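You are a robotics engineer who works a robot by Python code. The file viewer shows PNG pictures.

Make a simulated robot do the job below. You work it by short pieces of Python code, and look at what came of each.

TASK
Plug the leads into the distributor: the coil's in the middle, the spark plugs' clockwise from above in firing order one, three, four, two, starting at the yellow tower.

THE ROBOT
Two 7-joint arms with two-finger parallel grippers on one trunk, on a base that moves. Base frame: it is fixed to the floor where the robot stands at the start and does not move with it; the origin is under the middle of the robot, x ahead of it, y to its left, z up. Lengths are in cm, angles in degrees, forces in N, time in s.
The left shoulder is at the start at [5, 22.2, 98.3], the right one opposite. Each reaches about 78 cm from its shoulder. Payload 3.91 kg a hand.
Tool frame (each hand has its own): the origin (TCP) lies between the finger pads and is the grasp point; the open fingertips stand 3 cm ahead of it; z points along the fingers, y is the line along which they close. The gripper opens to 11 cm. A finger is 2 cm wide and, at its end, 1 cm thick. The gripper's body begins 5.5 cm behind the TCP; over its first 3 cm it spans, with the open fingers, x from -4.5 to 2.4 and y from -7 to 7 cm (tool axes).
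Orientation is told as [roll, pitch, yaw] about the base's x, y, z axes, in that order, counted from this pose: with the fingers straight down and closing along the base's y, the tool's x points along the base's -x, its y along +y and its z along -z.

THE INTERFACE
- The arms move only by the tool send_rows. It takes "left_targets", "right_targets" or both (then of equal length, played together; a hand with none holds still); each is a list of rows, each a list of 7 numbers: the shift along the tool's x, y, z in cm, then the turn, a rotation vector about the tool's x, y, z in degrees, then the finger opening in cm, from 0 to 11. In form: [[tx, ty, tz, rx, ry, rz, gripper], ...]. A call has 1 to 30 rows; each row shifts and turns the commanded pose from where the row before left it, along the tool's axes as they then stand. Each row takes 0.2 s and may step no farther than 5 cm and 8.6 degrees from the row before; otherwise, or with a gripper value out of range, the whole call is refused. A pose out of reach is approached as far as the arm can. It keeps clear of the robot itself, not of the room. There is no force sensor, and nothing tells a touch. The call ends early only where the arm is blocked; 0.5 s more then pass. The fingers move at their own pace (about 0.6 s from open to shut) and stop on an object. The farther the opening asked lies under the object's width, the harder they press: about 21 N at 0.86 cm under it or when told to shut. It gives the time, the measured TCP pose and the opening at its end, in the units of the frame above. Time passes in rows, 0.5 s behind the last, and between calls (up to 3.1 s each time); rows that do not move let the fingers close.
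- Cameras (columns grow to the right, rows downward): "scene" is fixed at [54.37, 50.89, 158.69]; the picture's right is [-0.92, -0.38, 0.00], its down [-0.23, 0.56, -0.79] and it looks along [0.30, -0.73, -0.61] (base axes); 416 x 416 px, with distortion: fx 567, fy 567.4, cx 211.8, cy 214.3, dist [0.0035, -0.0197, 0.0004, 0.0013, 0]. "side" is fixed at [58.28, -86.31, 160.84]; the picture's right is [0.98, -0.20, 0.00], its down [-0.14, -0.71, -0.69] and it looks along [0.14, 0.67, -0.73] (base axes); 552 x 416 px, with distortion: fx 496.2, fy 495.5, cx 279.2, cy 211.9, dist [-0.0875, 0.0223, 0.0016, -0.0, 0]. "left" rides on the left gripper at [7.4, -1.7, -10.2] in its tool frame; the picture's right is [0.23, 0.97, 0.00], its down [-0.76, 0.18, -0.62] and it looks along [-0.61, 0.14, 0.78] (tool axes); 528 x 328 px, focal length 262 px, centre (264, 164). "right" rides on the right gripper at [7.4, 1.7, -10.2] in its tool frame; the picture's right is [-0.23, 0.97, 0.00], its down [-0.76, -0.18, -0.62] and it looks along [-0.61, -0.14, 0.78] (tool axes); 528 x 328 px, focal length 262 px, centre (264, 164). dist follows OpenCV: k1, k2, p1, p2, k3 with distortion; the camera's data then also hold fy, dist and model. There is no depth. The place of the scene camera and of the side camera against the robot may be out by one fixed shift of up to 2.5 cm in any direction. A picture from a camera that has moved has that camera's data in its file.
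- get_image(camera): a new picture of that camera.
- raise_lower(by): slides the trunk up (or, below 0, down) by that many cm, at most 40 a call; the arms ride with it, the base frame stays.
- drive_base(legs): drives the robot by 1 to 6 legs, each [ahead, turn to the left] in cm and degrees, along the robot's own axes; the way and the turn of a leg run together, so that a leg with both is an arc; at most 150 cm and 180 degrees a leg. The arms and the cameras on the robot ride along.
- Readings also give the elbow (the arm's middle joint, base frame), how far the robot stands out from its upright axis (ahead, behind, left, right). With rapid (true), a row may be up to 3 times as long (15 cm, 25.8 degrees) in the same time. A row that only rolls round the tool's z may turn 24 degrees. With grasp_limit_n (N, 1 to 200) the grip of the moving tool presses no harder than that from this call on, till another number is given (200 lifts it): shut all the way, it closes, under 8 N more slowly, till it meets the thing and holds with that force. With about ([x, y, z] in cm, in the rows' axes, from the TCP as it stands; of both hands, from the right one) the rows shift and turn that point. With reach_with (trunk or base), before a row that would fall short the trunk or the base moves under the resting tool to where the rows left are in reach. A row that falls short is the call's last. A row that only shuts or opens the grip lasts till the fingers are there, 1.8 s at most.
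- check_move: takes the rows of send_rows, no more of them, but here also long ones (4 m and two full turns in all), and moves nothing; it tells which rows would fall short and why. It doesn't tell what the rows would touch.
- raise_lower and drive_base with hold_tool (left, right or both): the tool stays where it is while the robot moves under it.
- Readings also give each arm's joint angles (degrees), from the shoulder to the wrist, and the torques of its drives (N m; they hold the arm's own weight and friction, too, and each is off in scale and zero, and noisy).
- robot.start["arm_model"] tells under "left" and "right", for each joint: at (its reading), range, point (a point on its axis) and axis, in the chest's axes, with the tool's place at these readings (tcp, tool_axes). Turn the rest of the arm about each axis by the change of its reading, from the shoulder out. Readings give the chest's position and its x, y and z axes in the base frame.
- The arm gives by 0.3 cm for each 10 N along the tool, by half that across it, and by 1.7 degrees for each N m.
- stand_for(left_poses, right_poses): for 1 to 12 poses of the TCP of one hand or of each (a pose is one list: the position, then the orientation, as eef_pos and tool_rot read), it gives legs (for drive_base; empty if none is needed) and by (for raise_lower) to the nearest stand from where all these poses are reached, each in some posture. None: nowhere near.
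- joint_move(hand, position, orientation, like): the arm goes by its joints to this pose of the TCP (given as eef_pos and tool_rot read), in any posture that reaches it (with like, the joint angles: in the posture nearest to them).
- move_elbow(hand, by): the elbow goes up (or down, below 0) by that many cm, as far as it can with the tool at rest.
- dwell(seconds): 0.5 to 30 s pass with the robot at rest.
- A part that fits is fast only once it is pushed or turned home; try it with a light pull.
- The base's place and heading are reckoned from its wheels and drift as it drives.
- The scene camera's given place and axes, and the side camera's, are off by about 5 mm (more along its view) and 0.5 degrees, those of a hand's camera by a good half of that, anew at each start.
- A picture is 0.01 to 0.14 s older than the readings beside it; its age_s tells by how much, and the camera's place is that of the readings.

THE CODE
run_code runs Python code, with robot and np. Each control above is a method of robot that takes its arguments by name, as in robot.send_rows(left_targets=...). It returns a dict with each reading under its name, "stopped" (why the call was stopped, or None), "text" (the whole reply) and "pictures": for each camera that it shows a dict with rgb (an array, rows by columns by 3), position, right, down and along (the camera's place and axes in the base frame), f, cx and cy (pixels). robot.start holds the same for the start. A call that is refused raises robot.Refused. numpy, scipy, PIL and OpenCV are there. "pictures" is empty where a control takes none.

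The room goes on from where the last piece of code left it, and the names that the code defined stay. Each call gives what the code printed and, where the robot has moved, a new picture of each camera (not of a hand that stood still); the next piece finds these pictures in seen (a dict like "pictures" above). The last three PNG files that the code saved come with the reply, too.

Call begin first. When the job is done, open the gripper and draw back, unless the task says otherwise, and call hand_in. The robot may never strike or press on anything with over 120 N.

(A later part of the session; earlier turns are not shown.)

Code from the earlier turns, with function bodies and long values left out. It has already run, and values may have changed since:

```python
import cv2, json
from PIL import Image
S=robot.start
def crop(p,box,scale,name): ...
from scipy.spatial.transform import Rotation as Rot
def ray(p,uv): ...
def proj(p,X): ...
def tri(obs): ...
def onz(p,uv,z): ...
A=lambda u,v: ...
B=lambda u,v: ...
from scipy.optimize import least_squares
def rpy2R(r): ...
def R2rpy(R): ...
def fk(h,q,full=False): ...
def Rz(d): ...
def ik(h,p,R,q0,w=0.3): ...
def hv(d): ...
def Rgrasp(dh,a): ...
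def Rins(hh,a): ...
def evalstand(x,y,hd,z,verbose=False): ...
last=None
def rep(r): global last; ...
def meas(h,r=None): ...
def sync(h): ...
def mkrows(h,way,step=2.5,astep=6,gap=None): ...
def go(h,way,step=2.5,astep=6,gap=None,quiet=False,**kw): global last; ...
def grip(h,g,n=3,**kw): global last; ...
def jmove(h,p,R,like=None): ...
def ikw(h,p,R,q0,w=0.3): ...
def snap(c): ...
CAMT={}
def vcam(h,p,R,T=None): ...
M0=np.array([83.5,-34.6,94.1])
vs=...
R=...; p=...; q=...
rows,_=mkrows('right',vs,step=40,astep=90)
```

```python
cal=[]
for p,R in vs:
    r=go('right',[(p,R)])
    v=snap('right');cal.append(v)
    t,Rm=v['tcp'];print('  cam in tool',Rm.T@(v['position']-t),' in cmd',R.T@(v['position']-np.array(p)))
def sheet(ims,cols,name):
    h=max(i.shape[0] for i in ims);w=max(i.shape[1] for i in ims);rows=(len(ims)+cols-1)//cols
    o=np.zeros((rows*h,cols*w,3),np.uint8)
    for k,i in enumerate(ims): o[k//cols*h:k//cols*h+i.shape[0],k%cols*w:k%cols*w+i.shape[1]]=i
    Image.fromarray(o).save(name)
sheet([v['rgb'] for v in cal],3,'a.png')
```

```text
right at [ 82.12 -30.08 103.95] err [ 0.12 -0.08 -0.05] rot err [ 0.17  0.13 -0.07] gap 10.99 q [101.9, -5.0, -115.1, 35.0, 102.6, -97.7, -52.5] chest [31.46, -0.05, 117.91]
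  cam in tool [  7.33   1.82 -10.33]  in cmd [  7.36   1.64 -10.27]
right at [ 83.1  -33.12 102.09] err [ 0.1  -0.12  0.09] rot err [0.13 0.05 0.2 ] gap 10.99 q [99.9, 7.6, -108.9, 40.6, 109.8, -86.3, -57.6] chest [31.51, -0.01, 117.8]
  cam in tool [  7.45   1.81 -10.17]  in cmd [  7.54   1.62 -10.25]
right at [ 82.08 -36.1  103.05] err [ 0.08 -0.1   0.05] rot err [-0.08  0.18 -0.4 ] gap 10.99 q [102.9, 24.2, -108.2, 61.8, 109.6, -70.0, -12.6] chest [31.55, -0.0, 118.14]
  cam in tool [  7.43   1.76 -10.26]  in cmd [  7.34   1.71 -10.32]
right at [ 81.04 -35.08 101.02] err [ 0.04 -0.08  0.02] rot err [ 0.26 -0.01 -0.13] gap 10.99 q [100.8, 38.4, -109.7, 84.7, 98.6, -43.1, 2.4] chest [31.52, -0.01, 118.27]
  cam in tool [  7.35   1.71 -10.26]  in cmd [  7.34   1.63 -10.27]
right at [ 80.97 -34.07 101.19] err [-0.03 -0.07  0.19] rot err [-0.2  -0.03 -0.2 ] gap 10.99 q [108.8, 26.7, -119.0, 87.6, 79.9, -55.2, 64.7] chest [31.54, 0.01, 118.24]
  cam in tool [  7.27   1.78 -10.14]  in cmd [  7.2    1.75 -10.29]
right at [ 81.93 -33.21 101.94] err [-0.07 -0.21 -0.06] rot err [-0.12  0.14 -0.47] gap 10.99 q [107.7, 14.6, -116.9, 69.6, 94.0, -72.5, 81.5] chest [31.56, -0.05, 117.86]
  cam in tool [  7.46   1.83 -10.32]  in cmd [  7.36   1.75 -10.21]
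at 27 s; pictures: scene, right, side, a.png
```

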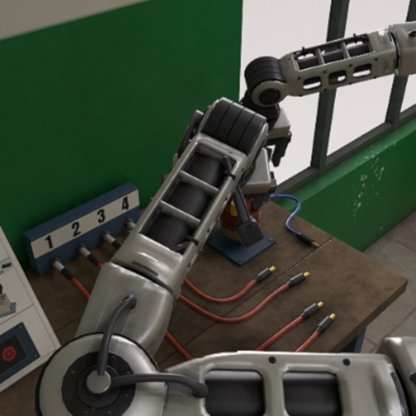

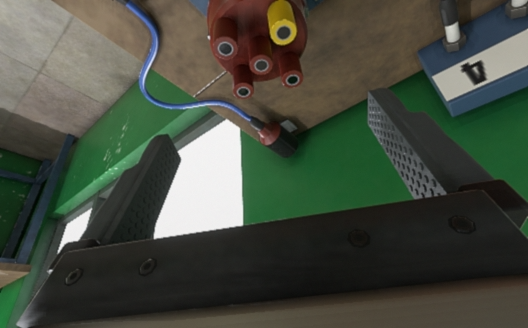

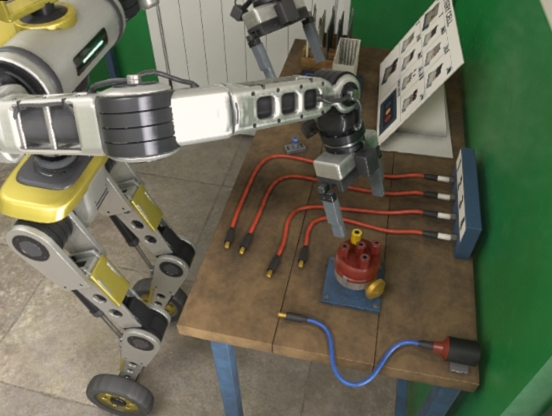

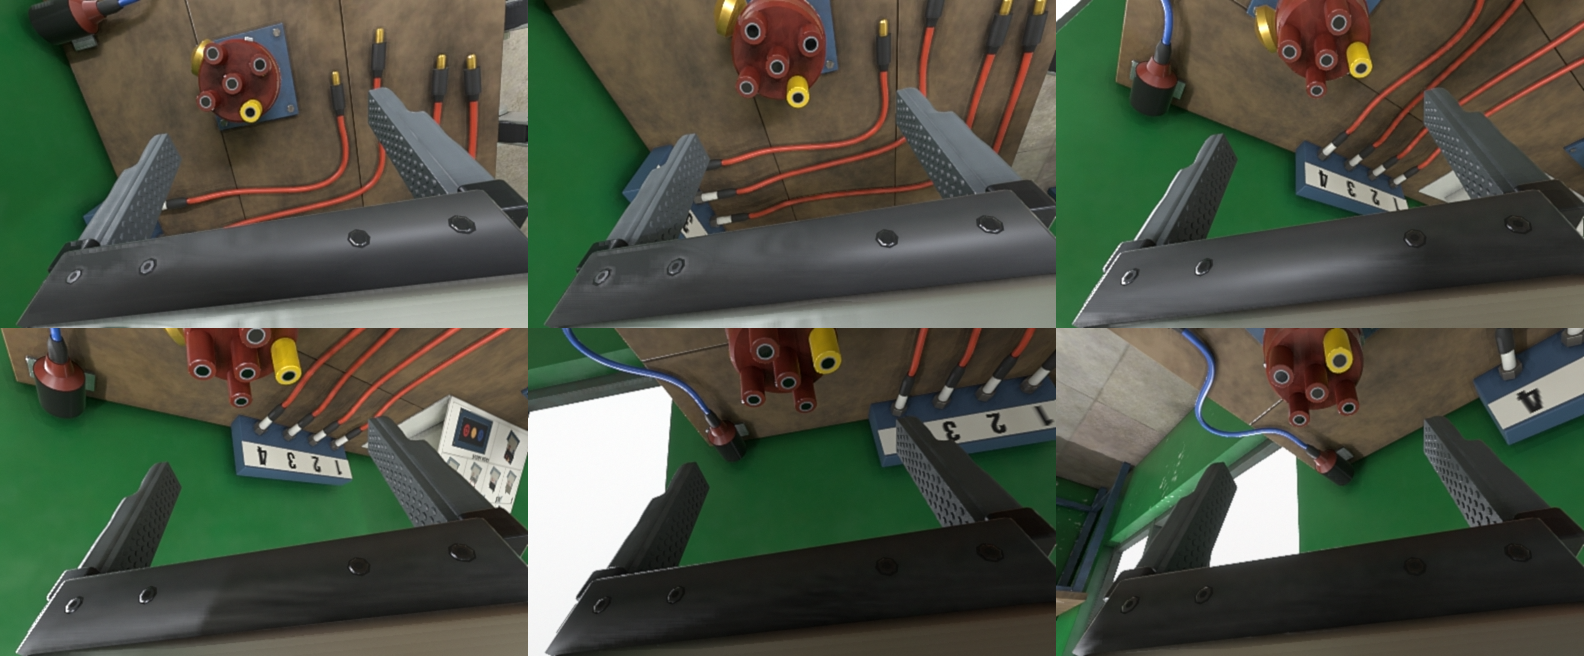

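```python
from scipy.ndimage import map_coordinates
from scipy.optimize import minimize
guess=[{'M':(231,83),'Y':(250,112),'N':(259,64),'R':(214,52),'F':(206,101)},
{'M':(249,66),'Y':(269,97),'N':(282,44),'R':(224,31),'F':(218,87)},
{'M':(270,60),'Y':(305,67),'N':(283,22),'R':(233,51),'F':(260,90)},
{'M':(248,44),'Y':(288,47),'N':(256,8),'R':(203,42),'F':(241,73)},
{'M':(260,54),'Y':(300,35),'N':(237,23),'R':(225,72),'F':(278,78)},
{'M':(261,65),'Y':(283,32),'N':(226,48),'R':(243,91),'F':(292,80)}]
th=np.linspace(0,2*np.pi,48,endpoint=False)
def ringfit(v,uv,z=94.1):
    g=v['rgb'][:,:,1].astype(float)
    def circ(c,r):
        X=onz(v,c,z);return proj(v,X+np.stack([r*np.cos(th),r*np.sin(th),0*th],1))
    def sc_(x):
        a=circ(x[:2],x[2]+.05);b=circ(x[:2],x[2]-.07)
        return -(map_coordinates(g,a.T[::-1],order=1,mode='nearest')-map_coordinates(g,b.T[::-1],order=1,mode='nearest')).mean()
    best=min(((sc_([uv[0]+i,uv[1]+j,r]),[uv[0]+i,uv[1]+j,r]) for i in(-1,0,1) for j in(-1,0,1) for r in(.36,.42)),key=lambda t:t[0])[1]
    r=minimize(sc_,best,method='Nelder-Mead',options=dict(initial_simplex=np.array(best)+np.array([[0,0,0],[.5,0,0],[0,.5,0],[0,0,.03]]),xatol=.01,fatol=.01))
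    return r.x
holes=[]
for v,g in zip(cal,guess):
    d={k:ringfit(v,uv) for k,uv in g.items()};holes.append(d);print(d)
names='MYNRF'
for k in names: print(k,*tri([(v,d[k][:2]) for v,d in zip(cal,holes)]))
def corr(v,x):
    M=np.stack([v['right'],v['down'],v['along']],1)
    o=dict(v);o['position']=v['position']+M@x[:3];M=M@Rot.from_rotvec(np.radians(x[3:6])).as_matrix()
    o['right'],o['down'],o['along']=M.T;return o
for off in (0,0.5):
    def f(x):
        P=x[6:].reshape(5,3);r=[]
        for v,d in zip(cal,holes):
            r.append((proj(corr(v,x),P)-off-np.array([d[k][:2] for k in names])).ravel())
        return np.r_[np.concatenate(r)/.3,x[:3]/.3,x[3:6]/.3]
    P0=np.array([tri([(v,d[k][:2]) for v,d in zip(cal,holes)])[0] for k in names])
    r=least_squares(f,np.r_[np.zeros(6),P0.ravel()])
    print(off,r.x[:6],'\n',r.x[6:].reshape(5,3),'rms',np.sqrt(np.mean((r.fun[:60]*.3)**2)),'sd',np.sqrt(np.diag(np.linalg.inv(r.jac.T@r.jac)))[:9])
    print((r.fun[:60]*.3).reshape(6,5,2).mean(1))
crop(cal[3],(170,0,330,100),7,'a.png')
```

```text
{'M': array([231.46,  83.51,   0.38]), 'Y': array([249.65, 112.  ,   0.4 ]), 'N': array([259.34,  64.31,   0.38]), 'R': array([212.18,  53.14,   0.38]), 'F': array([205.13, 101.45,   0.37])}
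{'M': array([248.63,  66.7 ,   0.38]), 'Y': array([269.51,  97.4 ,   0.4 ]), 'N': array([282.4 ,  44.04,   0.38]), 'R': array([224.31,  30.92,   0.38]), 'F': array([218.15,  87.34,   0.37])}
{'M': array([270.08,  60.16,   0.37]), 'Y': array([304.71,  68.09,   0.41]), 'N': array([282.43,  22.71,   0.38]), 'R': array([233.05,  51.64,   0.37]), 'F': array([260.3 ,  90.31,   0.36])}
{'M': array([247.02,  45.31,   0.36]), 'Y': array([288.15,  47.65,   0.38]), 'N': array([255.52,   7.38,   0.37]), 'R': array([202.11,  42.78,   0.35]), 'F': array([240.86,  73.15,   0.34])}
{'M': array([260.08,  54.44,   0.36]), 'Y': array([299.55,  34.99,   0.39]), 'N': array([236.97,  23.42,   0.37]), 'R': array([225.3 ,  71.52,   0.35]), 'F': array([277.68,  78.03,   0.35])}
{'M': array([261.02,  65.1 ,   0.36]), 'Y': array([283.37,  32.47,   0.41]), 'N': array([225.16,  48.37,   0.38]), 'R': array([242.97,  91.45,   0.36]), 'F': array([292.25,  79.57,   0.36])}
M [ 83.33 -34.68  92.53] [0.17 0.04 0.11 0.04 0.08 0.06]
Y [ 83.53 -31.78  92.53] [0.16 0.05 0.11 0.04 0.08 0.07]
N [ 80.43 -34.48  92.54] [0.16 0.04 0.11 0.04 0.08 0.06]
R [ 83.12 -37.57  92.54] [0.17 0.03 0.11 0.04 0.08 0.05]
F [ 86.22 -34.88  92.53] [0.16 0.04 0.12 0.03 0.08 0.06]
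0 [-0.32 -0.16 -0.05 -0.15  0.11  1.45] 
 [[ 83.33 -34.79  92.32]
 [ 83.58 -31.87  92.36]
 [ 80.42 -34.54  92.31]
 [ 83.07 -37.7   92.28]
 [ 86.24 -35.04  92.33]] rms 0.5736313705078894 sd [0.05 0.09 0.08 0.19 0.14 0.19 0.02 0.01 0.04]
[[-0.09 -0.78]
 [ 0.36  0.5 ]
 [ 0.17  0.99]
 [-0.1  -0.05]
 [-0.88 -0.76]
 [ 0.57  0.1 ]]
0.5 [-0.33 -0.18 -0.04 -0.08  0.04  1.42] 
 [[ 83.33 -34.79  92.31]
 [ 83.58 -31.87  92.35]
 [ 80.42 -34.54  92.3 ]
 [ 83.08 -37.7   92.27]
 [ 86.24 -35.04  92.33]] rms 0.5730302223938305 sd [0.05 0.09 0.08 0.19 0.14 0.19 0.02 0.01 0.04]
[[-0.09 -0.78]
 [ 0.36  0.51]
 [ 0.16  0.98]
 [-0.09 -0.05]
 [-0.88 -0.76]
 [ 0.57  0.1 ]]
at 27 s; pictures: a.png
```

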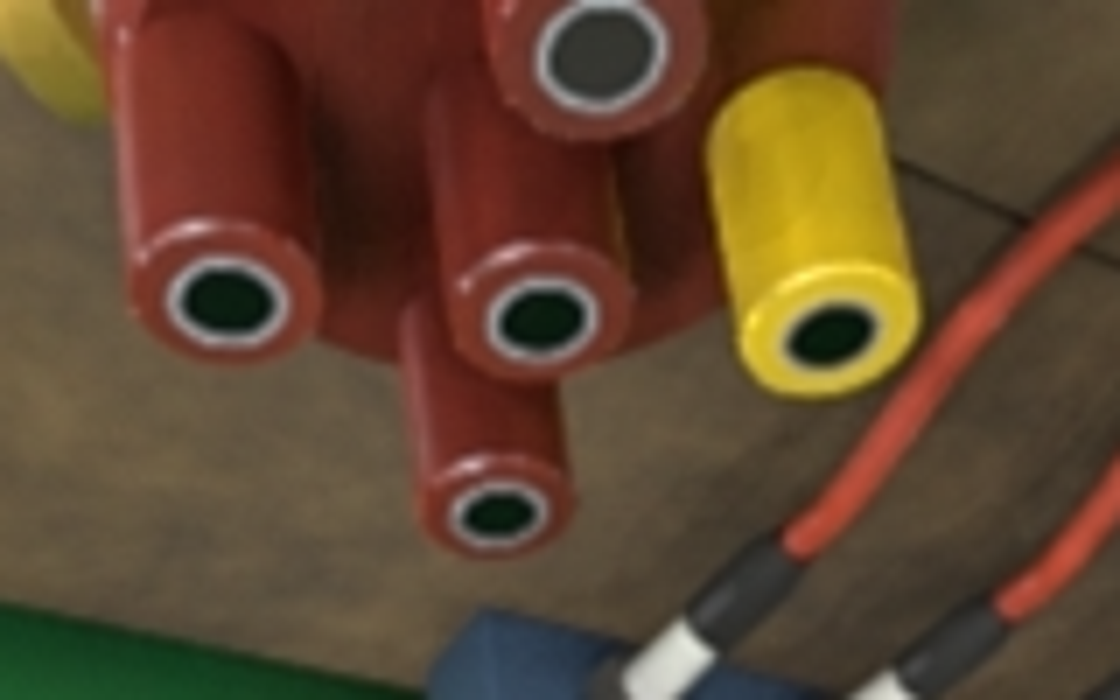

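```python
def ba(views,obs,names,sp=.04,sr=.08):
    P0=np.array([tri([(v,d[k][:2]) for v,d in zip(views,obs) if k in d])[0] for k in names]);n=len(names)
    def f(x):
        P=x[6:6+3*n].reshape(n,3);E=x[6+3*n:].reshape(-1,6);r=[]
        for v,d,e in zip(views,obs,E):
            ks=[i for i,k in enumerate(names) if k in d]
            r.append((proj(corr(v,x[:6]+e),P[ks])-.5-np.array([d[names[i]][:2] for i in ks])).ravel())
        return np.r_[np.concatenate(r)/.2,x[:3]/.3,x[3:6]/.3,(E[:,:3]/sp).ravel(),(E[:,3:]/sr).ravel()]
    r=least_squares(f,np.r_[np.zeros(6),P0.ravel(),np.zeros(6*len(views))])
    m=sum(2*len(d) for d in obs)
    print('cam',r.x[:6],'rms',np.sqrt(np.mean((r.fun[:m]*.2)**2)),'sd',np.sqrt(np.diag(np.linalg.inv(r.jac.T@r.jac)))[:9]);print(r.x[6+3*n:].reshape(-1,6))
    return r.x[:6],dict(zip(names,r.x[6:6+3*n].reshape(n,3)))
XR,TW=ba(cal,holes,names);print(TW)
crop(cal[0],(310,10,500,150),7,'a.png')
crop(cal[1],(330,0,520,140),7,'b.png')
```

```text
cam [-0.12 -0.18 -0.07  0.01 -0.03  0.09] rms 0.03817389425042231 sd [0.08 0.11 0.2  0.2  0.22 0.22 0.04 0.04 0.11]
[[-0.   -0.04 -0.01  0.07 -0.    0.  ]
 [ 0.01  0.03  0.01 -0.05  0.01  0.01]
 [ 0.01  0.06  0.02 -0.1   0.02  0.  ]
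 [ 0.   -0.01 -0.01  0.02 -0.01  0.  ]
 [-0.04 -0.04 -0.01  0.05 -0.05 -0.02]
 [ 0.02  0.   -0.   -0.    0.04  0.  ]]
{'M': array([ 83.34, -34.78,  92.25]), 'Y': array([ 83.55, -31.85,  92.25]), 'N': array([ 80.41, -34.57,  92.25]), 'R': array([ 83.13, -37.71,  92.26]), 'F': array([ 86.27, -34.98,  92.26])}
at 27 s; pictures: a.png, b.png
```

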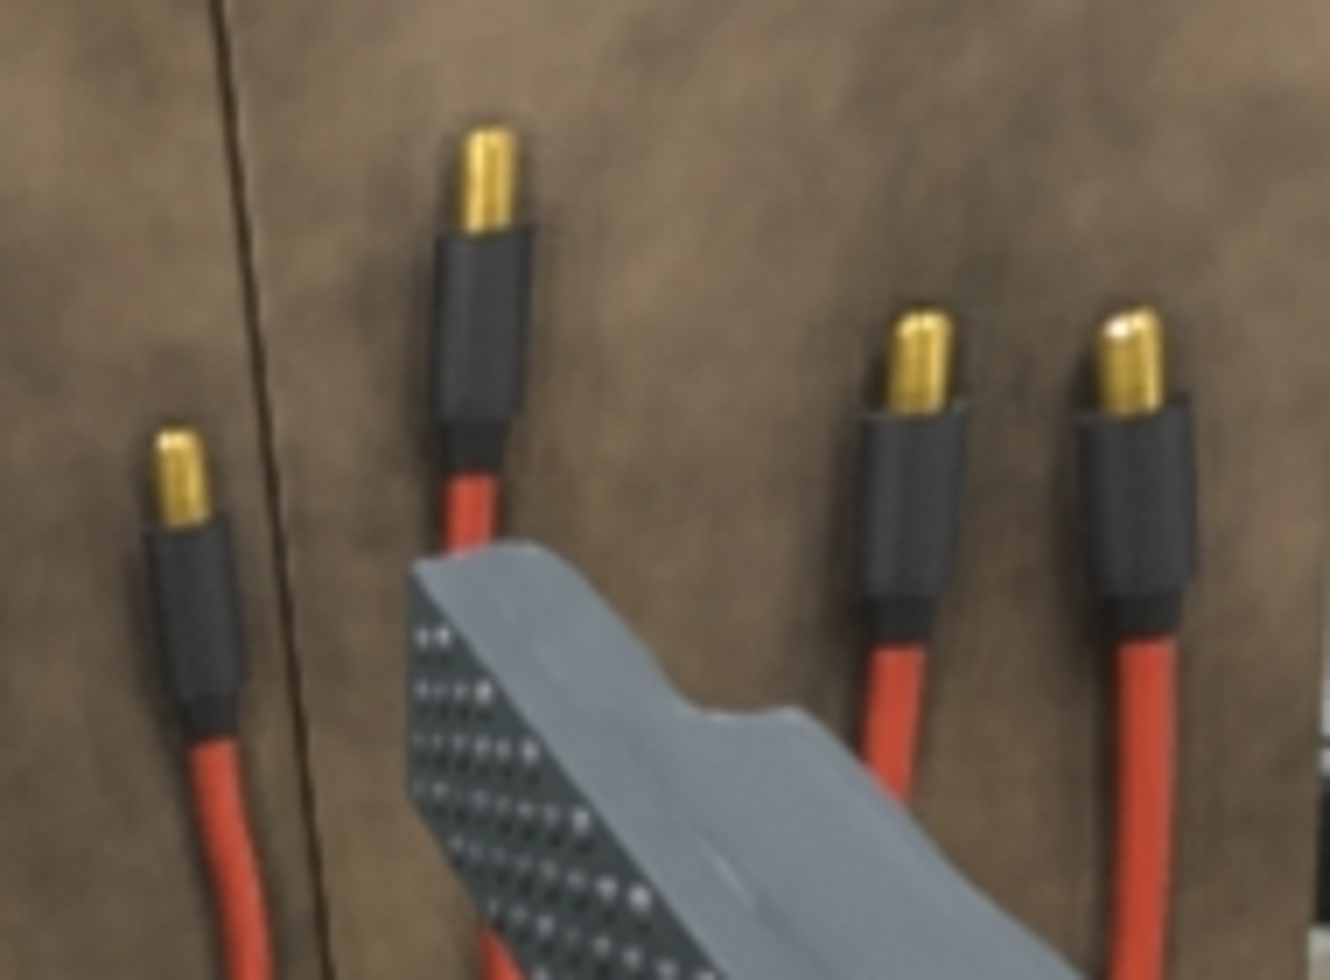

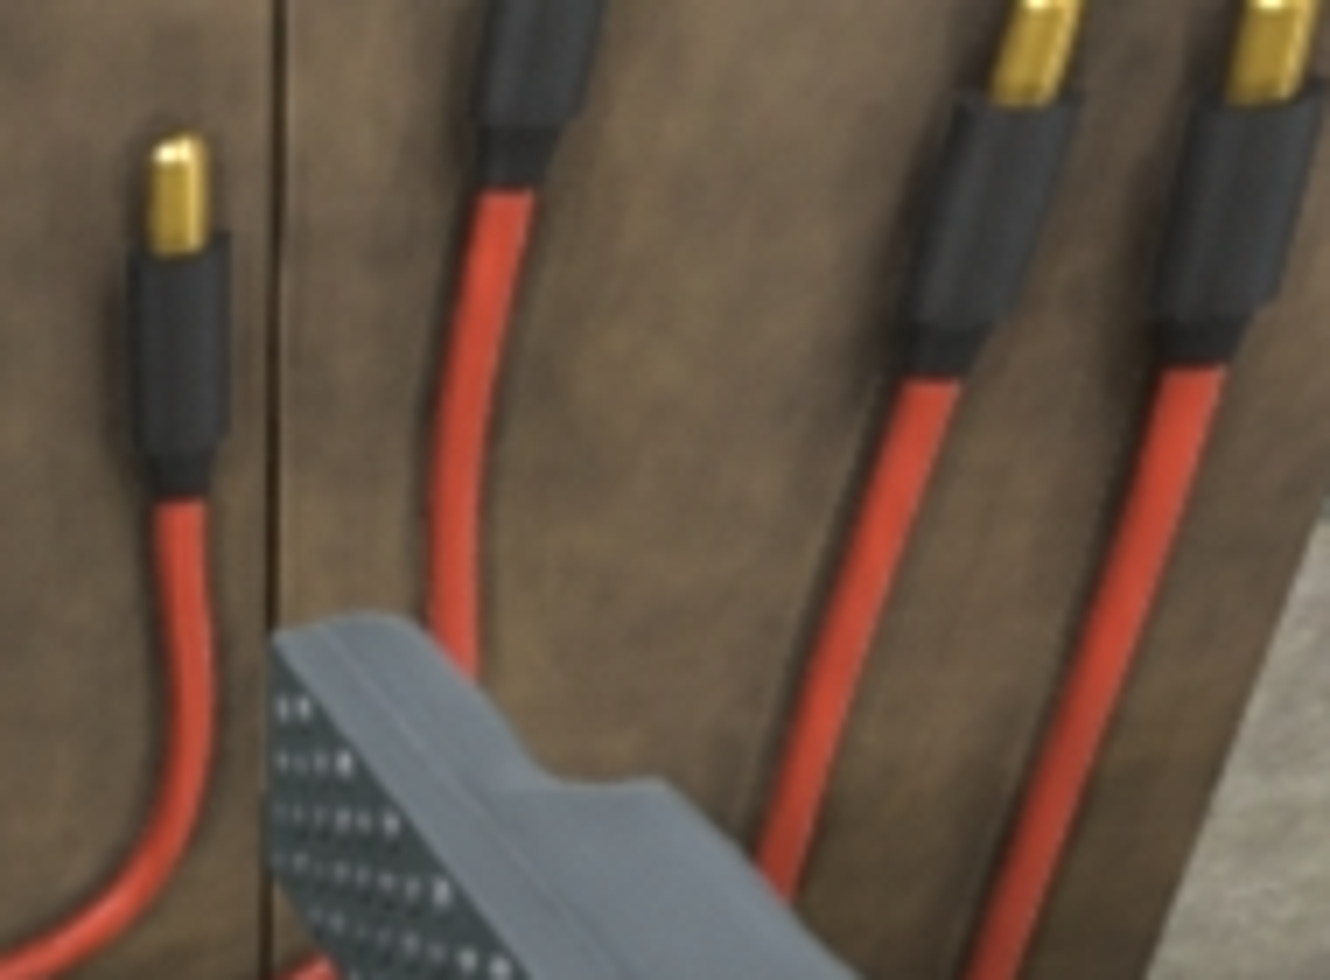

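```python
def cv_(v): 
    x={'right':XR,'left':globals().get('XL',np.zeros(6))}[v['cam']]
    o=corr(v,x);o['cx']=v['cx']-.5;o['cy']=v['cy']-.5;return o
def C(box,s): return lambda u,v:((u+.5)/s-.5+box[0],(v+.5)/s-.5+box[1])
a_=C((310,10),7);b_=C((330,0),7)
print(tri([(cv_(cal[0]),a_(178,430)),(cv_(cal[1]),b_(180,138))]))
print(tri([(cv_(cal[0]),a_(213,738)),(cv_(cal[1]),b_(180,500))]))
go('right',[((78,-30,104),Rgrasp(-114,20))])
go('right',[((69,-21,92),Rgrasp(-114,20))],gap=4)
v1=snap('right')
go('right',[((75,-25,89),Rgrasp(-114,20))],gap=4)
v2=snap('right')
crop(v1,(120,0,420,230),4,'a.png');crop(v2,(120,0,420,230),4,'b.png')
```

```text
(array([ 73.85, -29.05,  80.35]), array([0., 0.]))
(array([ 76.25, -23.98,  80.58]), array([0.01, 0.01]))
right at [ 77.96 -30.03 104.04] err [-0.04 -0.03  0.04] rot err [-0.14  0.17  0.07] gap 10.99 q [105.2, 6.2, -111.3, 58.3, 100.3, -97.5, -40.6] chest [31.54, -0.06, 117.91]
right at [ 68.99 -20.99  92.19] err [-0.01  0.01  0.19] rot err [-0.18  0.08  0.  ] gap 4.0 q [97.3, 6.7, -115.5, 86.7, 95.2, -85.9, -10.8] chest [31.65, -0.05, 118.4]
right at [ 74.94 -25.07  88.99] err [-0.06 -0.07 -0.01] rot err [-0.16  0.38  0.1 ] gap 4.0 q [92.9, 3.0, -117.9, 66.5, 95.2, -84.0, -26.2] chest [31.54, -0.05, 117.56]
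at 35 s; pictures: scene, right, side, a.png, b.png
```

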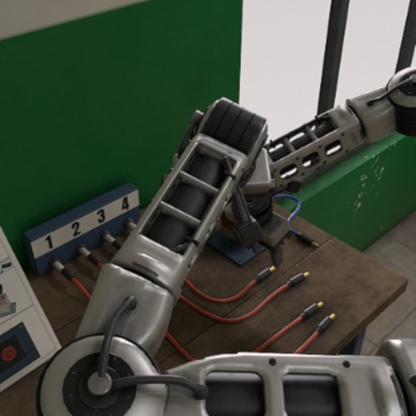

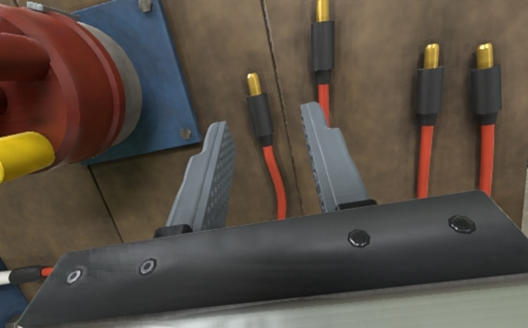

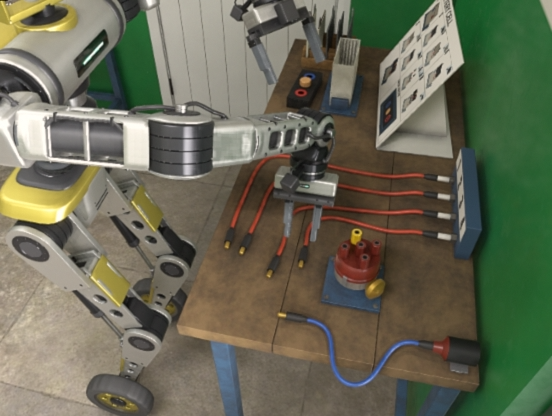

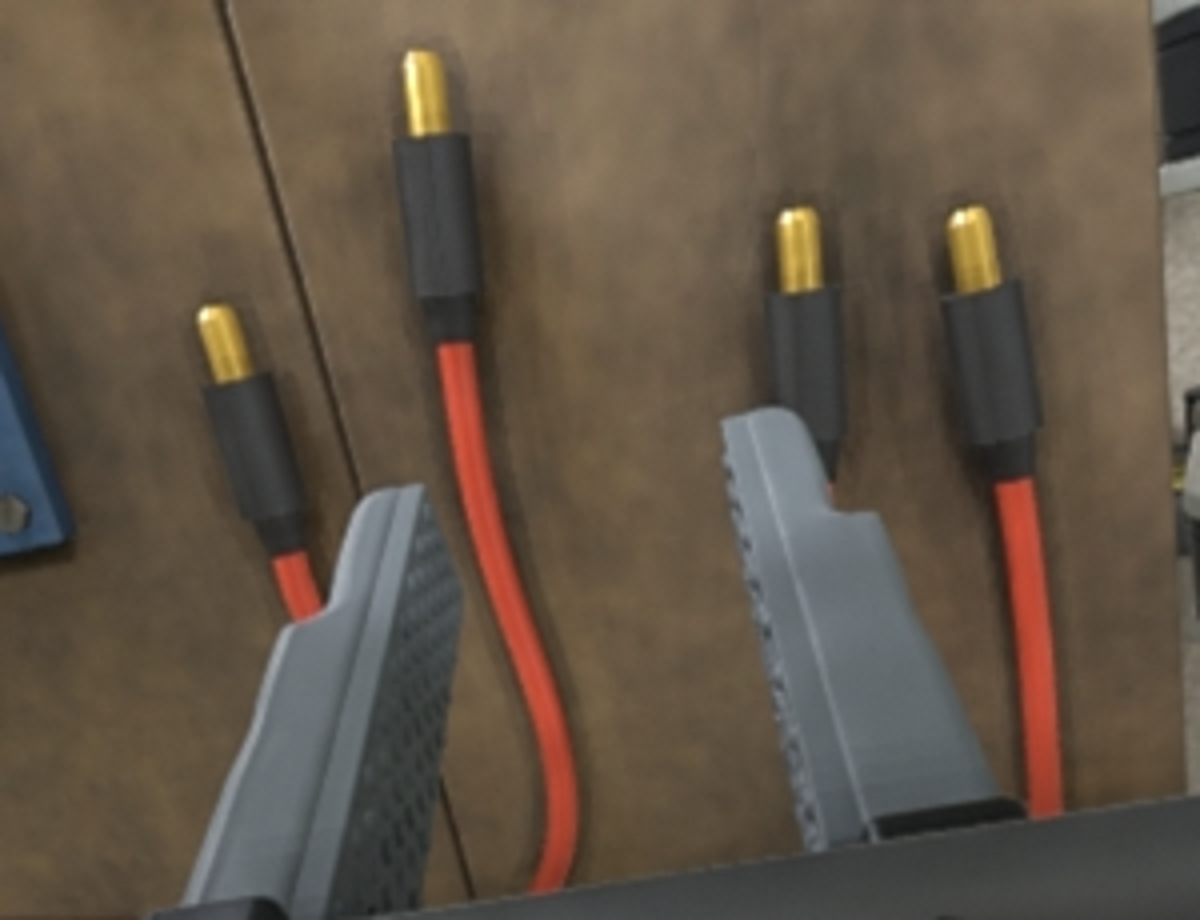

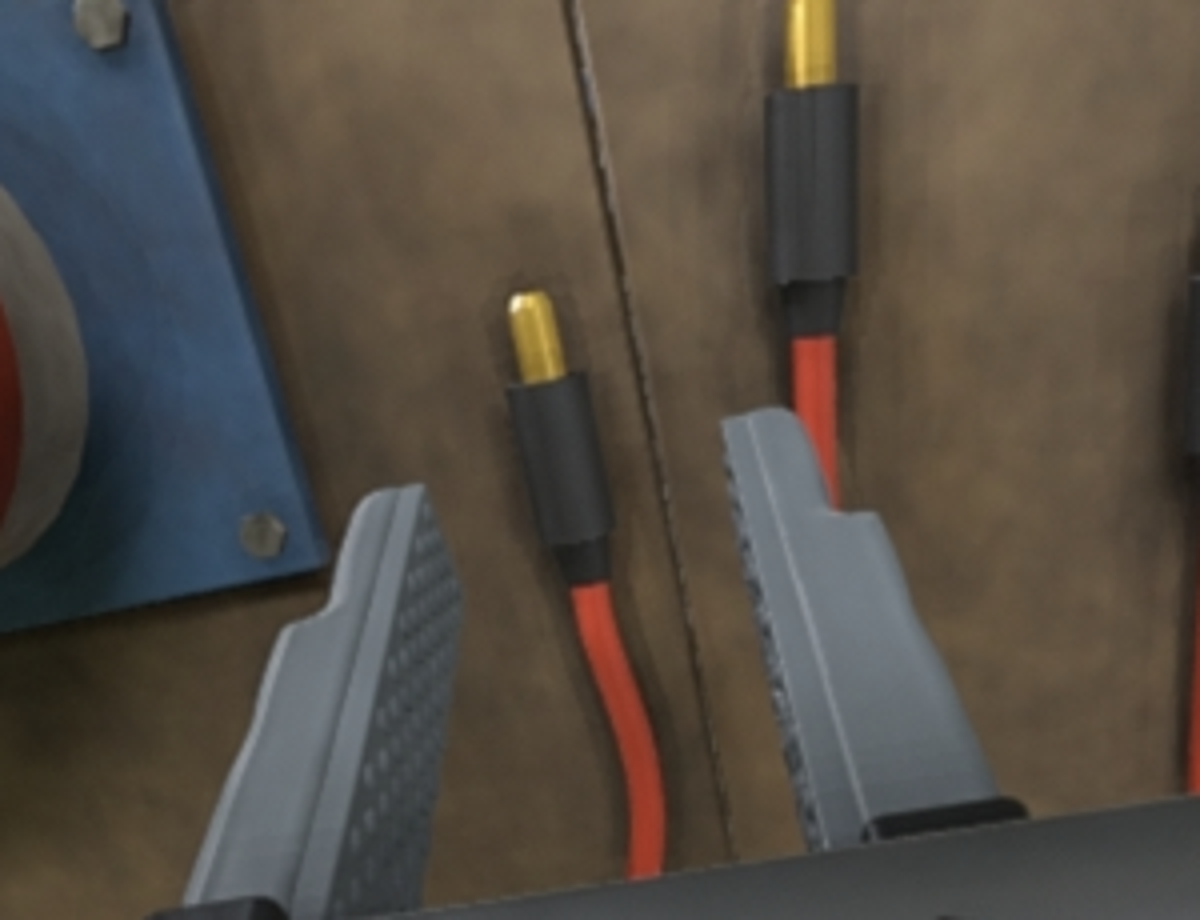

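```python
c_=C((120,0),4)
V1,V2,C0,C1=map(cv_,(v1,v2,cal[0],cal[1]))
o={'tip4':[(V1,c_(214,306)),(V2,c_(527,293)),(C0,a_(178,430)),(C1,b_(180,136))],
'sh4':[(V1,c_(238,379)),(V2,c_(546,378)),(C0,a_(187,521))],
'b4':[(V1,c_(289,553)),(V2,c_(589,586)),(C0,a_(213,738)),(C1,b_(180,500))],
'sh3':[(V1,c_(431,137)),(V2,c_(812,88)),(C0,a_(485,230))],
'b3':[(V1,c_(455,343)),(V2,c_(814,337)),(C0,a_(473,475)),(C1,b_(506,190))],
'tip3':[(V1,c_(421,51)),(C0,a_(491,128))],
'bolt':[(V1,c_(10,514)),(V2,c_(261,535))]}
PT={}
for k,ob in o.items():
    PT[k],e=tri(ob);print(k,PT[k],e)
print(np.linalg.norm(PT['tip4']-PT['sh4']),np.linalg.norm(PT['b4']-PT['sh4']))
print('boot w',np.linalg.norm(onz(V2,c_(767,96),81)-onz(V2,c_(858,84),81)),'pin',np.linalg.norm(onz(V2,c_(787,60),81)-onz(V2,c_(835,56),81)),'cable',np.linalg.norm(onz(V2,c_(793,360),81)-onz(V2,c_(836,356),81)))
# tool-frame camera
CT=dict(vcam('right',[0,0,0],np.eye(3),(np.array([7.36,1.69,-10.26]),CAMT['right'][1])),cam='right');TC=cv_(CT)
def shifted(v,d):
    o=dict(v);o['position']=v['position']+np.array(d);return o
crop(cal[0],(60,70,460,250),3,'a.png')
vv=cal[0]
sheet([np.array(Image.fromarray(x['rgb']).crop(b).resize((600,600),Image.BICUBIC)) for x,b in [(cal[0],(130,120,190,180)),(cal[0],(355,75,415,135)),(v2,(180,110,240,170)),(v2,(290,90,350,150))]],2,'a.png')
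```

```text
tip4 [ 73.96 -29.25  81.1 ] [0.01 0.05 0.12 0.07]
sh4 [ 74.6  -27.8   81.08] [0.03 0.08 0.11]
b4 [ 76.28 -24.17  81.04] [0.06 0.02 0.08 0.03]
sh3 [ 68.13 -28.93  81.26] [0.03 0.1  0.12]
b3 [ 70.22 -25.53  81.01] [0.04 0.05 0.12 0.06]
tip3 [ 67.35 -30.19  81.25] [0.06 0.06]
bolt [ 81.15 -28.83  80.94] [0.02 0.02]
1.5801052058332263 4.01080944259314
boot w 1.5287350998206155 pin 0.7991887715588589 cable 0.7779911182652355
at 35 s; pictures: a.png
```

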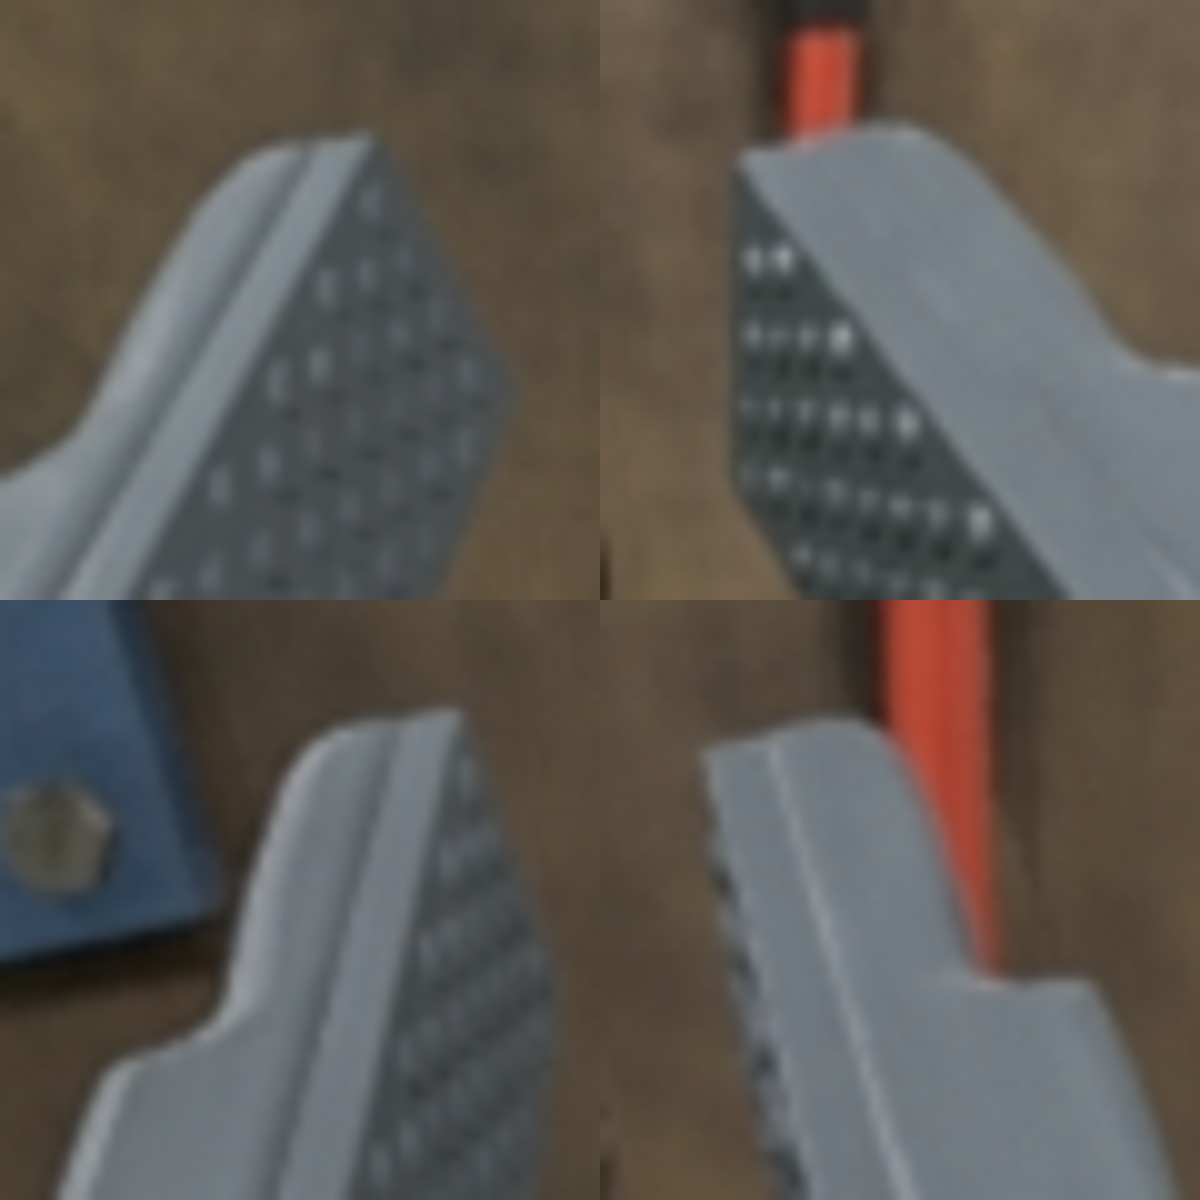

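```python
L11=C((130,120),10);R11=lambda u,v:C((355,75),10)(u-600,v);L4=lambda u,v:C((180,110),10)(u,v-600);R4=lambda u,v:C((290,90),10)(u-600,v-600)
print('front corner',tri([(shifted(TC,[0,5.5,0]),L11(376,133)),(shifted(TC,[0,-5.5,0]),R11(738,152)),(shifted(TC,[0,2,0]),L4(463,708)),(shifted(TC,[0,-2,0]),R4(701,751))]))
print('back corner',tri([(shifted(TC,[0,5.5,0]),L11(522,392)),(shifted(TC,[0,-5.5,0]),R11(730,490)),(shifted(TC,[0,2,0]),L4(562,988))]))
def onplane(v,uv,n,d):
    o,r=ray(v,uv);n=np.array(n,float);return o+r*(d-o@n)/(r@n)
for q in [(890,735),(975,975),(1092,983)]: print(onplane(TC,R4(*q),[1,0,0],1.0))
for q in [(915,410),(950,500),(1000,795),(880,515)]: print(onplane(TC,c_(*q),[1,0,0],1.0))
```

```text
front corner (array([1.15, 0.06, 2.41]), array([0.02, 0.02, 0.02, 0.01]))
back corner (array([-0.81,  0.04,  2.46]), array([0.03, 0.03, 0.04]))
[1.   3.05 2.45]
[1.   3.03 0.03]
[ 1.    3.49 -0.22]
[1.   4.44 1.89]
[ 1.    4.27 -0.25]
[ 1.    3.5  -4.48]
[ 1.    3.52 -0.27]
at 35 s; pictures: none, as the robot has not moved
```

```python
fobs=[(L11(376,133),1,-5.5),(R11(738,152),1,5.5),(L4(463,708),1,-2),(R4(701,751),1,2),(L11(522,392),-1,-5.5),(R11(730,490),-1,5.5),(L4(562,988),-1,-2)]
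views=cal+[v1,v2];obs=[dict(d) for d in holes]+[{},{}]
idx={id(V1):6,id(V2):7,id(C0):0,id(C1):1}
for k,ob in o.items():
    for V,uv in ob: obs[idx[id(V)]][k]=np.array(uv)
nm=list('MYNRF')+list(o)
def ba2(views,obs,names,sp=.04,sr=.08):
    P0=np.array([tri([(v,d[k][:2]) for v,d in zip(views,obs) if k in d])[0] for k in names]);n=len(names)
    def f(x):
        P=x[8:8+3*n].reshape(n,3);E=x[8+3*n:].reshape(-1,6);r=[]
        for v,d,e in zip(views,obs,E):
            ks=[i for i,k in enumerate(names) if k in d]
            sg=np.array([.15 if len(names[i])==1 else .6 for i in ks])[:,None]
            r.append(((proj(corr(v,x[:6]+e),P[ks])-.5-np.array([d[names[i]][:2] for i in ks]))/sg).ravel())
        r.append((proj(corr(CT,x[:6]),[[s*x[6],y,x[7]] for _,s,y in fobs])-.5-np.array([u for u,_,_ in fobs])).ravel()/.4)
        return np.r_[np.concatenate(r),x[:3]/.3,x[3:6]/.3,(E[:,:3]/sp).ravel(),(E[:,3:]/sr).ravel()]
    r=least_squares(f,np.r_[np.zeros(6),1,2.5,P0.ravel(),np.zeros(6*len(views))])
    print('cam',r.x[:8],'cost',2*r.cost,len(r.fun)-len(r.x),'sd',np.sqrt(np.diag(np.linalg.inv(r.jac.T@r.jac)))[:11]);print(r.x[8+3*n:].reshape(-1,6))
    return r.x[:6],r.x[7],dict(zip(names,r.x[8:8+3*n].reshape(n,3)))
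XR,ZT,TW=ba2(views,obs,nm);TC=cv_(CT)
for k in TW: print(k,TW[k])
```

```text
cam [-0.13 -0.14  0.23  0.18 -0.03  0.07  0.97  2.68] cost 42.38291243312389 80 sd [0.04 0.07 0.07 0.15 0.14 0.09 0.01 0.09 0.03 0.02 0.06]
[[-0.03 -0.07 -0.01  0.09 -0.04  0.02]
 [ 0.01  0.02 -0.01  0.01  0.03  0.  ]
 [ 0.03  0.05  0.02 -0.08  0.05  0.01]
 [ 0.02 -0.02 -0.02  0.03 -0.01  0.02]
 [-0.03 -0.05 -0.01  0.05 -0.03 -0.01]
 [ 0.03  0.   -0.01 -0.    0.07 -0.01]
 [-0.02 -0.   -0.01  0.01 -0.03 -0.  ]
 [-0.01  0.01  0.02 -0.01 -0.01 -0.  ]]
M [ 83.33 -34.77  92.37]
Y [ 83.54 -31.89  92.37]
N [ 80.45 -34.57  92.38]
R [ 83.13 -37.65  92.38]
F [ 86.22 -34.97  92.37]
tip4 [ 74.02 -29.25  80.94]
sh4 [ 74.66 -27.84  80.79]
b4 [ 76.33 -24.18  80.89]
sh3 [ 68.18 -28.97  80.94]
b3 [ 70.29 -25.55  80.87]
tip3 [ 67.39 -30.26  80.93]
bolt [ 81.15 -28.79  80.8 ]
at 35 s; pictures: none, as the robot has not moved
```

```python
ZP=80.87;AG=15
def gpose(sh,dh,s=1.6,zg=2.28,a=None):
    R=Rgrasp(dh,AG if a is None else a);G=np.array([sh[0],sh[1],ZP])-s*hv(dh)
    return G-zg*R[:,2],R
def ring(c,ax,r,n=24):
    ax=np.array(ax,float);ax/=np.linalg.norm(ax);e1=np.cross(ax,[.3,.5,.8]);e1/=np.linalg.norm(e1);e2=np.cross(ax,e1);t=np.linspace(0,2*np.pi,n+1)
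    return np.array(c)+r*(np.cos(t)[:,None]*e1+np.sin(t)[:,None]*e2)
def plugwire(sh,d):
    sh=np.array(sh);d=np.array(d)
    return [ring(sh,d,.75),ring(sh-3*d,d,.75),ring(sh+1.4*d,d,.4),ring(sh-4*d,d,.42),np.array([sh+1.6*d,sh-4*d])]
def show(v,box,s,name,lines=(),V=None,flip=False):
    im=np.array(Image.fromarray(v['rgb']).crop(box).resize(((box[2]-box[0])*s,(box[3]-box[1])*s),Image.BICUBIC))
    V=V or (cv_(v) if v['cam'] in('left','right') else v)
    for L in lines:
        q=(proj(V,L)-box[:2]+.5)*s-.5
        cv2.polylines(im,[(q*16).astype(np.int32)],False,(0,255,255),1,cv2.LINE_AA,4)
    if flip: im=im[::-1,::-1]
    if name: Image.fromarray(im).save(name)
    return im
sh=TW['sh4'].copy();sh[2]=ZP;dh=-114.5
pg,Rg=gpose(sh,dh);print(pg)
go('right',[(pg+[0,0,1.5],Rg)],gap=3.2)
v3=snap('right')
show(v3,(190,40,350,200),6,'a.png',plugwire(sh,hv(dh)))
```

```text
[ 75.57 -25.85  83.07]
right at [ 75.56 -25.75  84.59] err [-0.01  0.1   0.02] rot err [-0.14  0.17 -0.03] gap 3.19 q [86.6, 4.5, -117.8, 62.4, 92.7, -76.9, -28.8] chest [31.55, -0.09, 118.16]
at 35 s; pictures: scene, right, side, a.png
```

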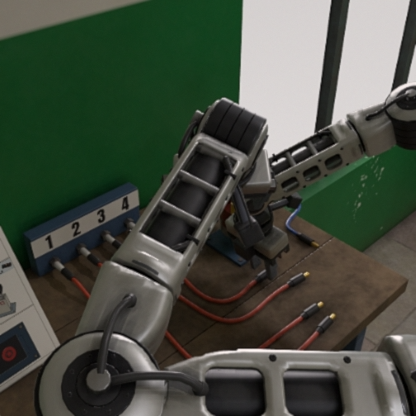

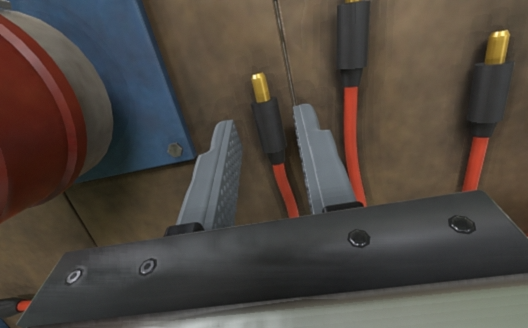

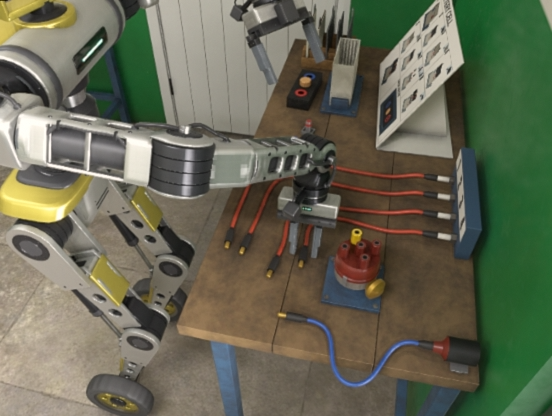

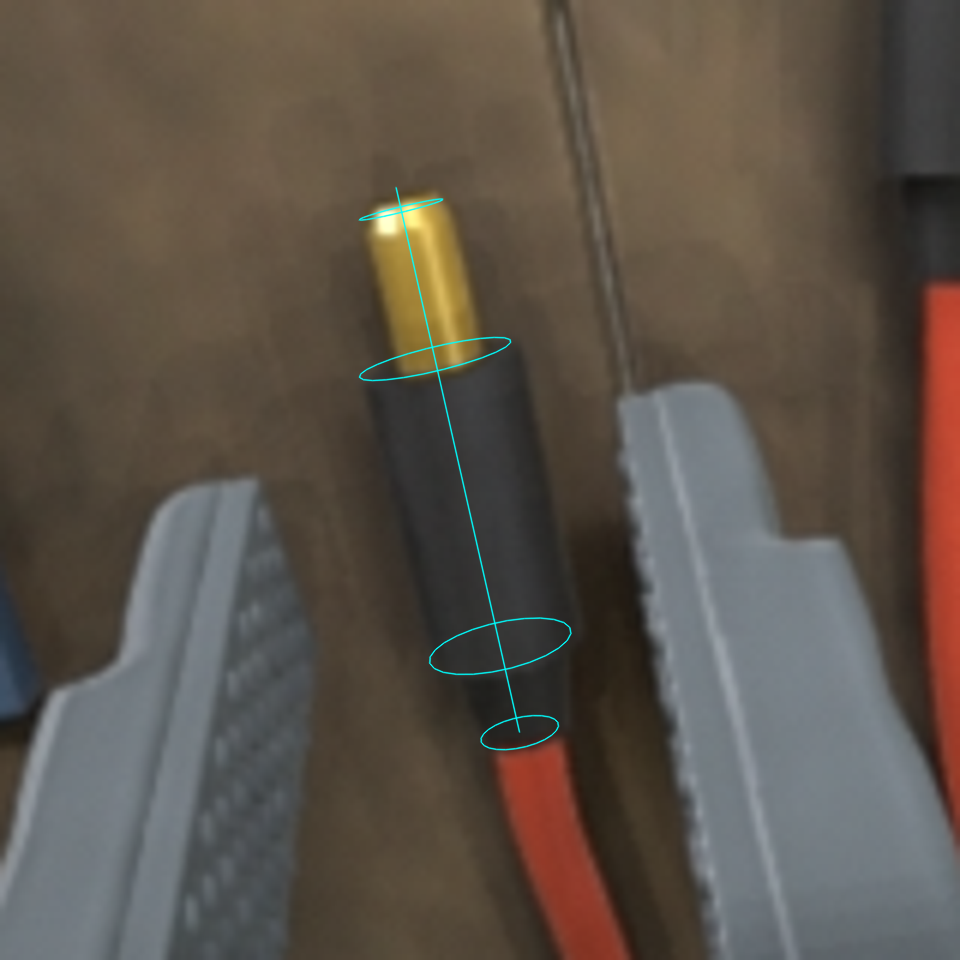

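```python
sh=sh+0.08*Rg[:,1]
pg,Rg=gpose(sh,dh,1.5)
go('right',[(pg,Rg)],step=.7)
v4=snap('right')
grip('right',1.9,1);grip('right',0,4)
v5=snap('right')
go('right',[(pg+[0,0,3],Rg)],step=1)
v6=snap('right')
gap=last['right_finger_gap']
def inhand(sh,d,pg,Rg): return Rg.T@(sh-pg),Rg.T@d
SH,DD=inhand(sh,hv(dh),pg,Rg);print(SH,DD)
sheet([show(v,(210,50,330,210),4,None,plugwire(SH,DD),V=TC) for v in(v4,v5,v6)],3,'a.png')
```

```text
right at [ 75.44 -25.89  83.09] err [-0.02  0.01  0.02] rot err [-0.18  0.08 -0.  ] gap 3.21 q [84.7, 4.0, -118.2, 61.1, 91.6, -75.7, -28.8] chest [31.54, -0.07, 118.17]
right gap 1.91 None
right gap 1.44 None
right at [ 75.47 -25.98  86.23] err [ 0.01 -0.08  0.16] rot err [-0.18  0.08 -0.  ] gap 1.44 q [88.7, 5.4, -117.8, 64.7, 93.6, -77.6, -28.1] chest [31.52, 0.0, 118.36]
[ 1.45 -0.    2.67] [ 0.97 -0.    0.26]
at 39 s; pictures: scene, right, side, a.png
```

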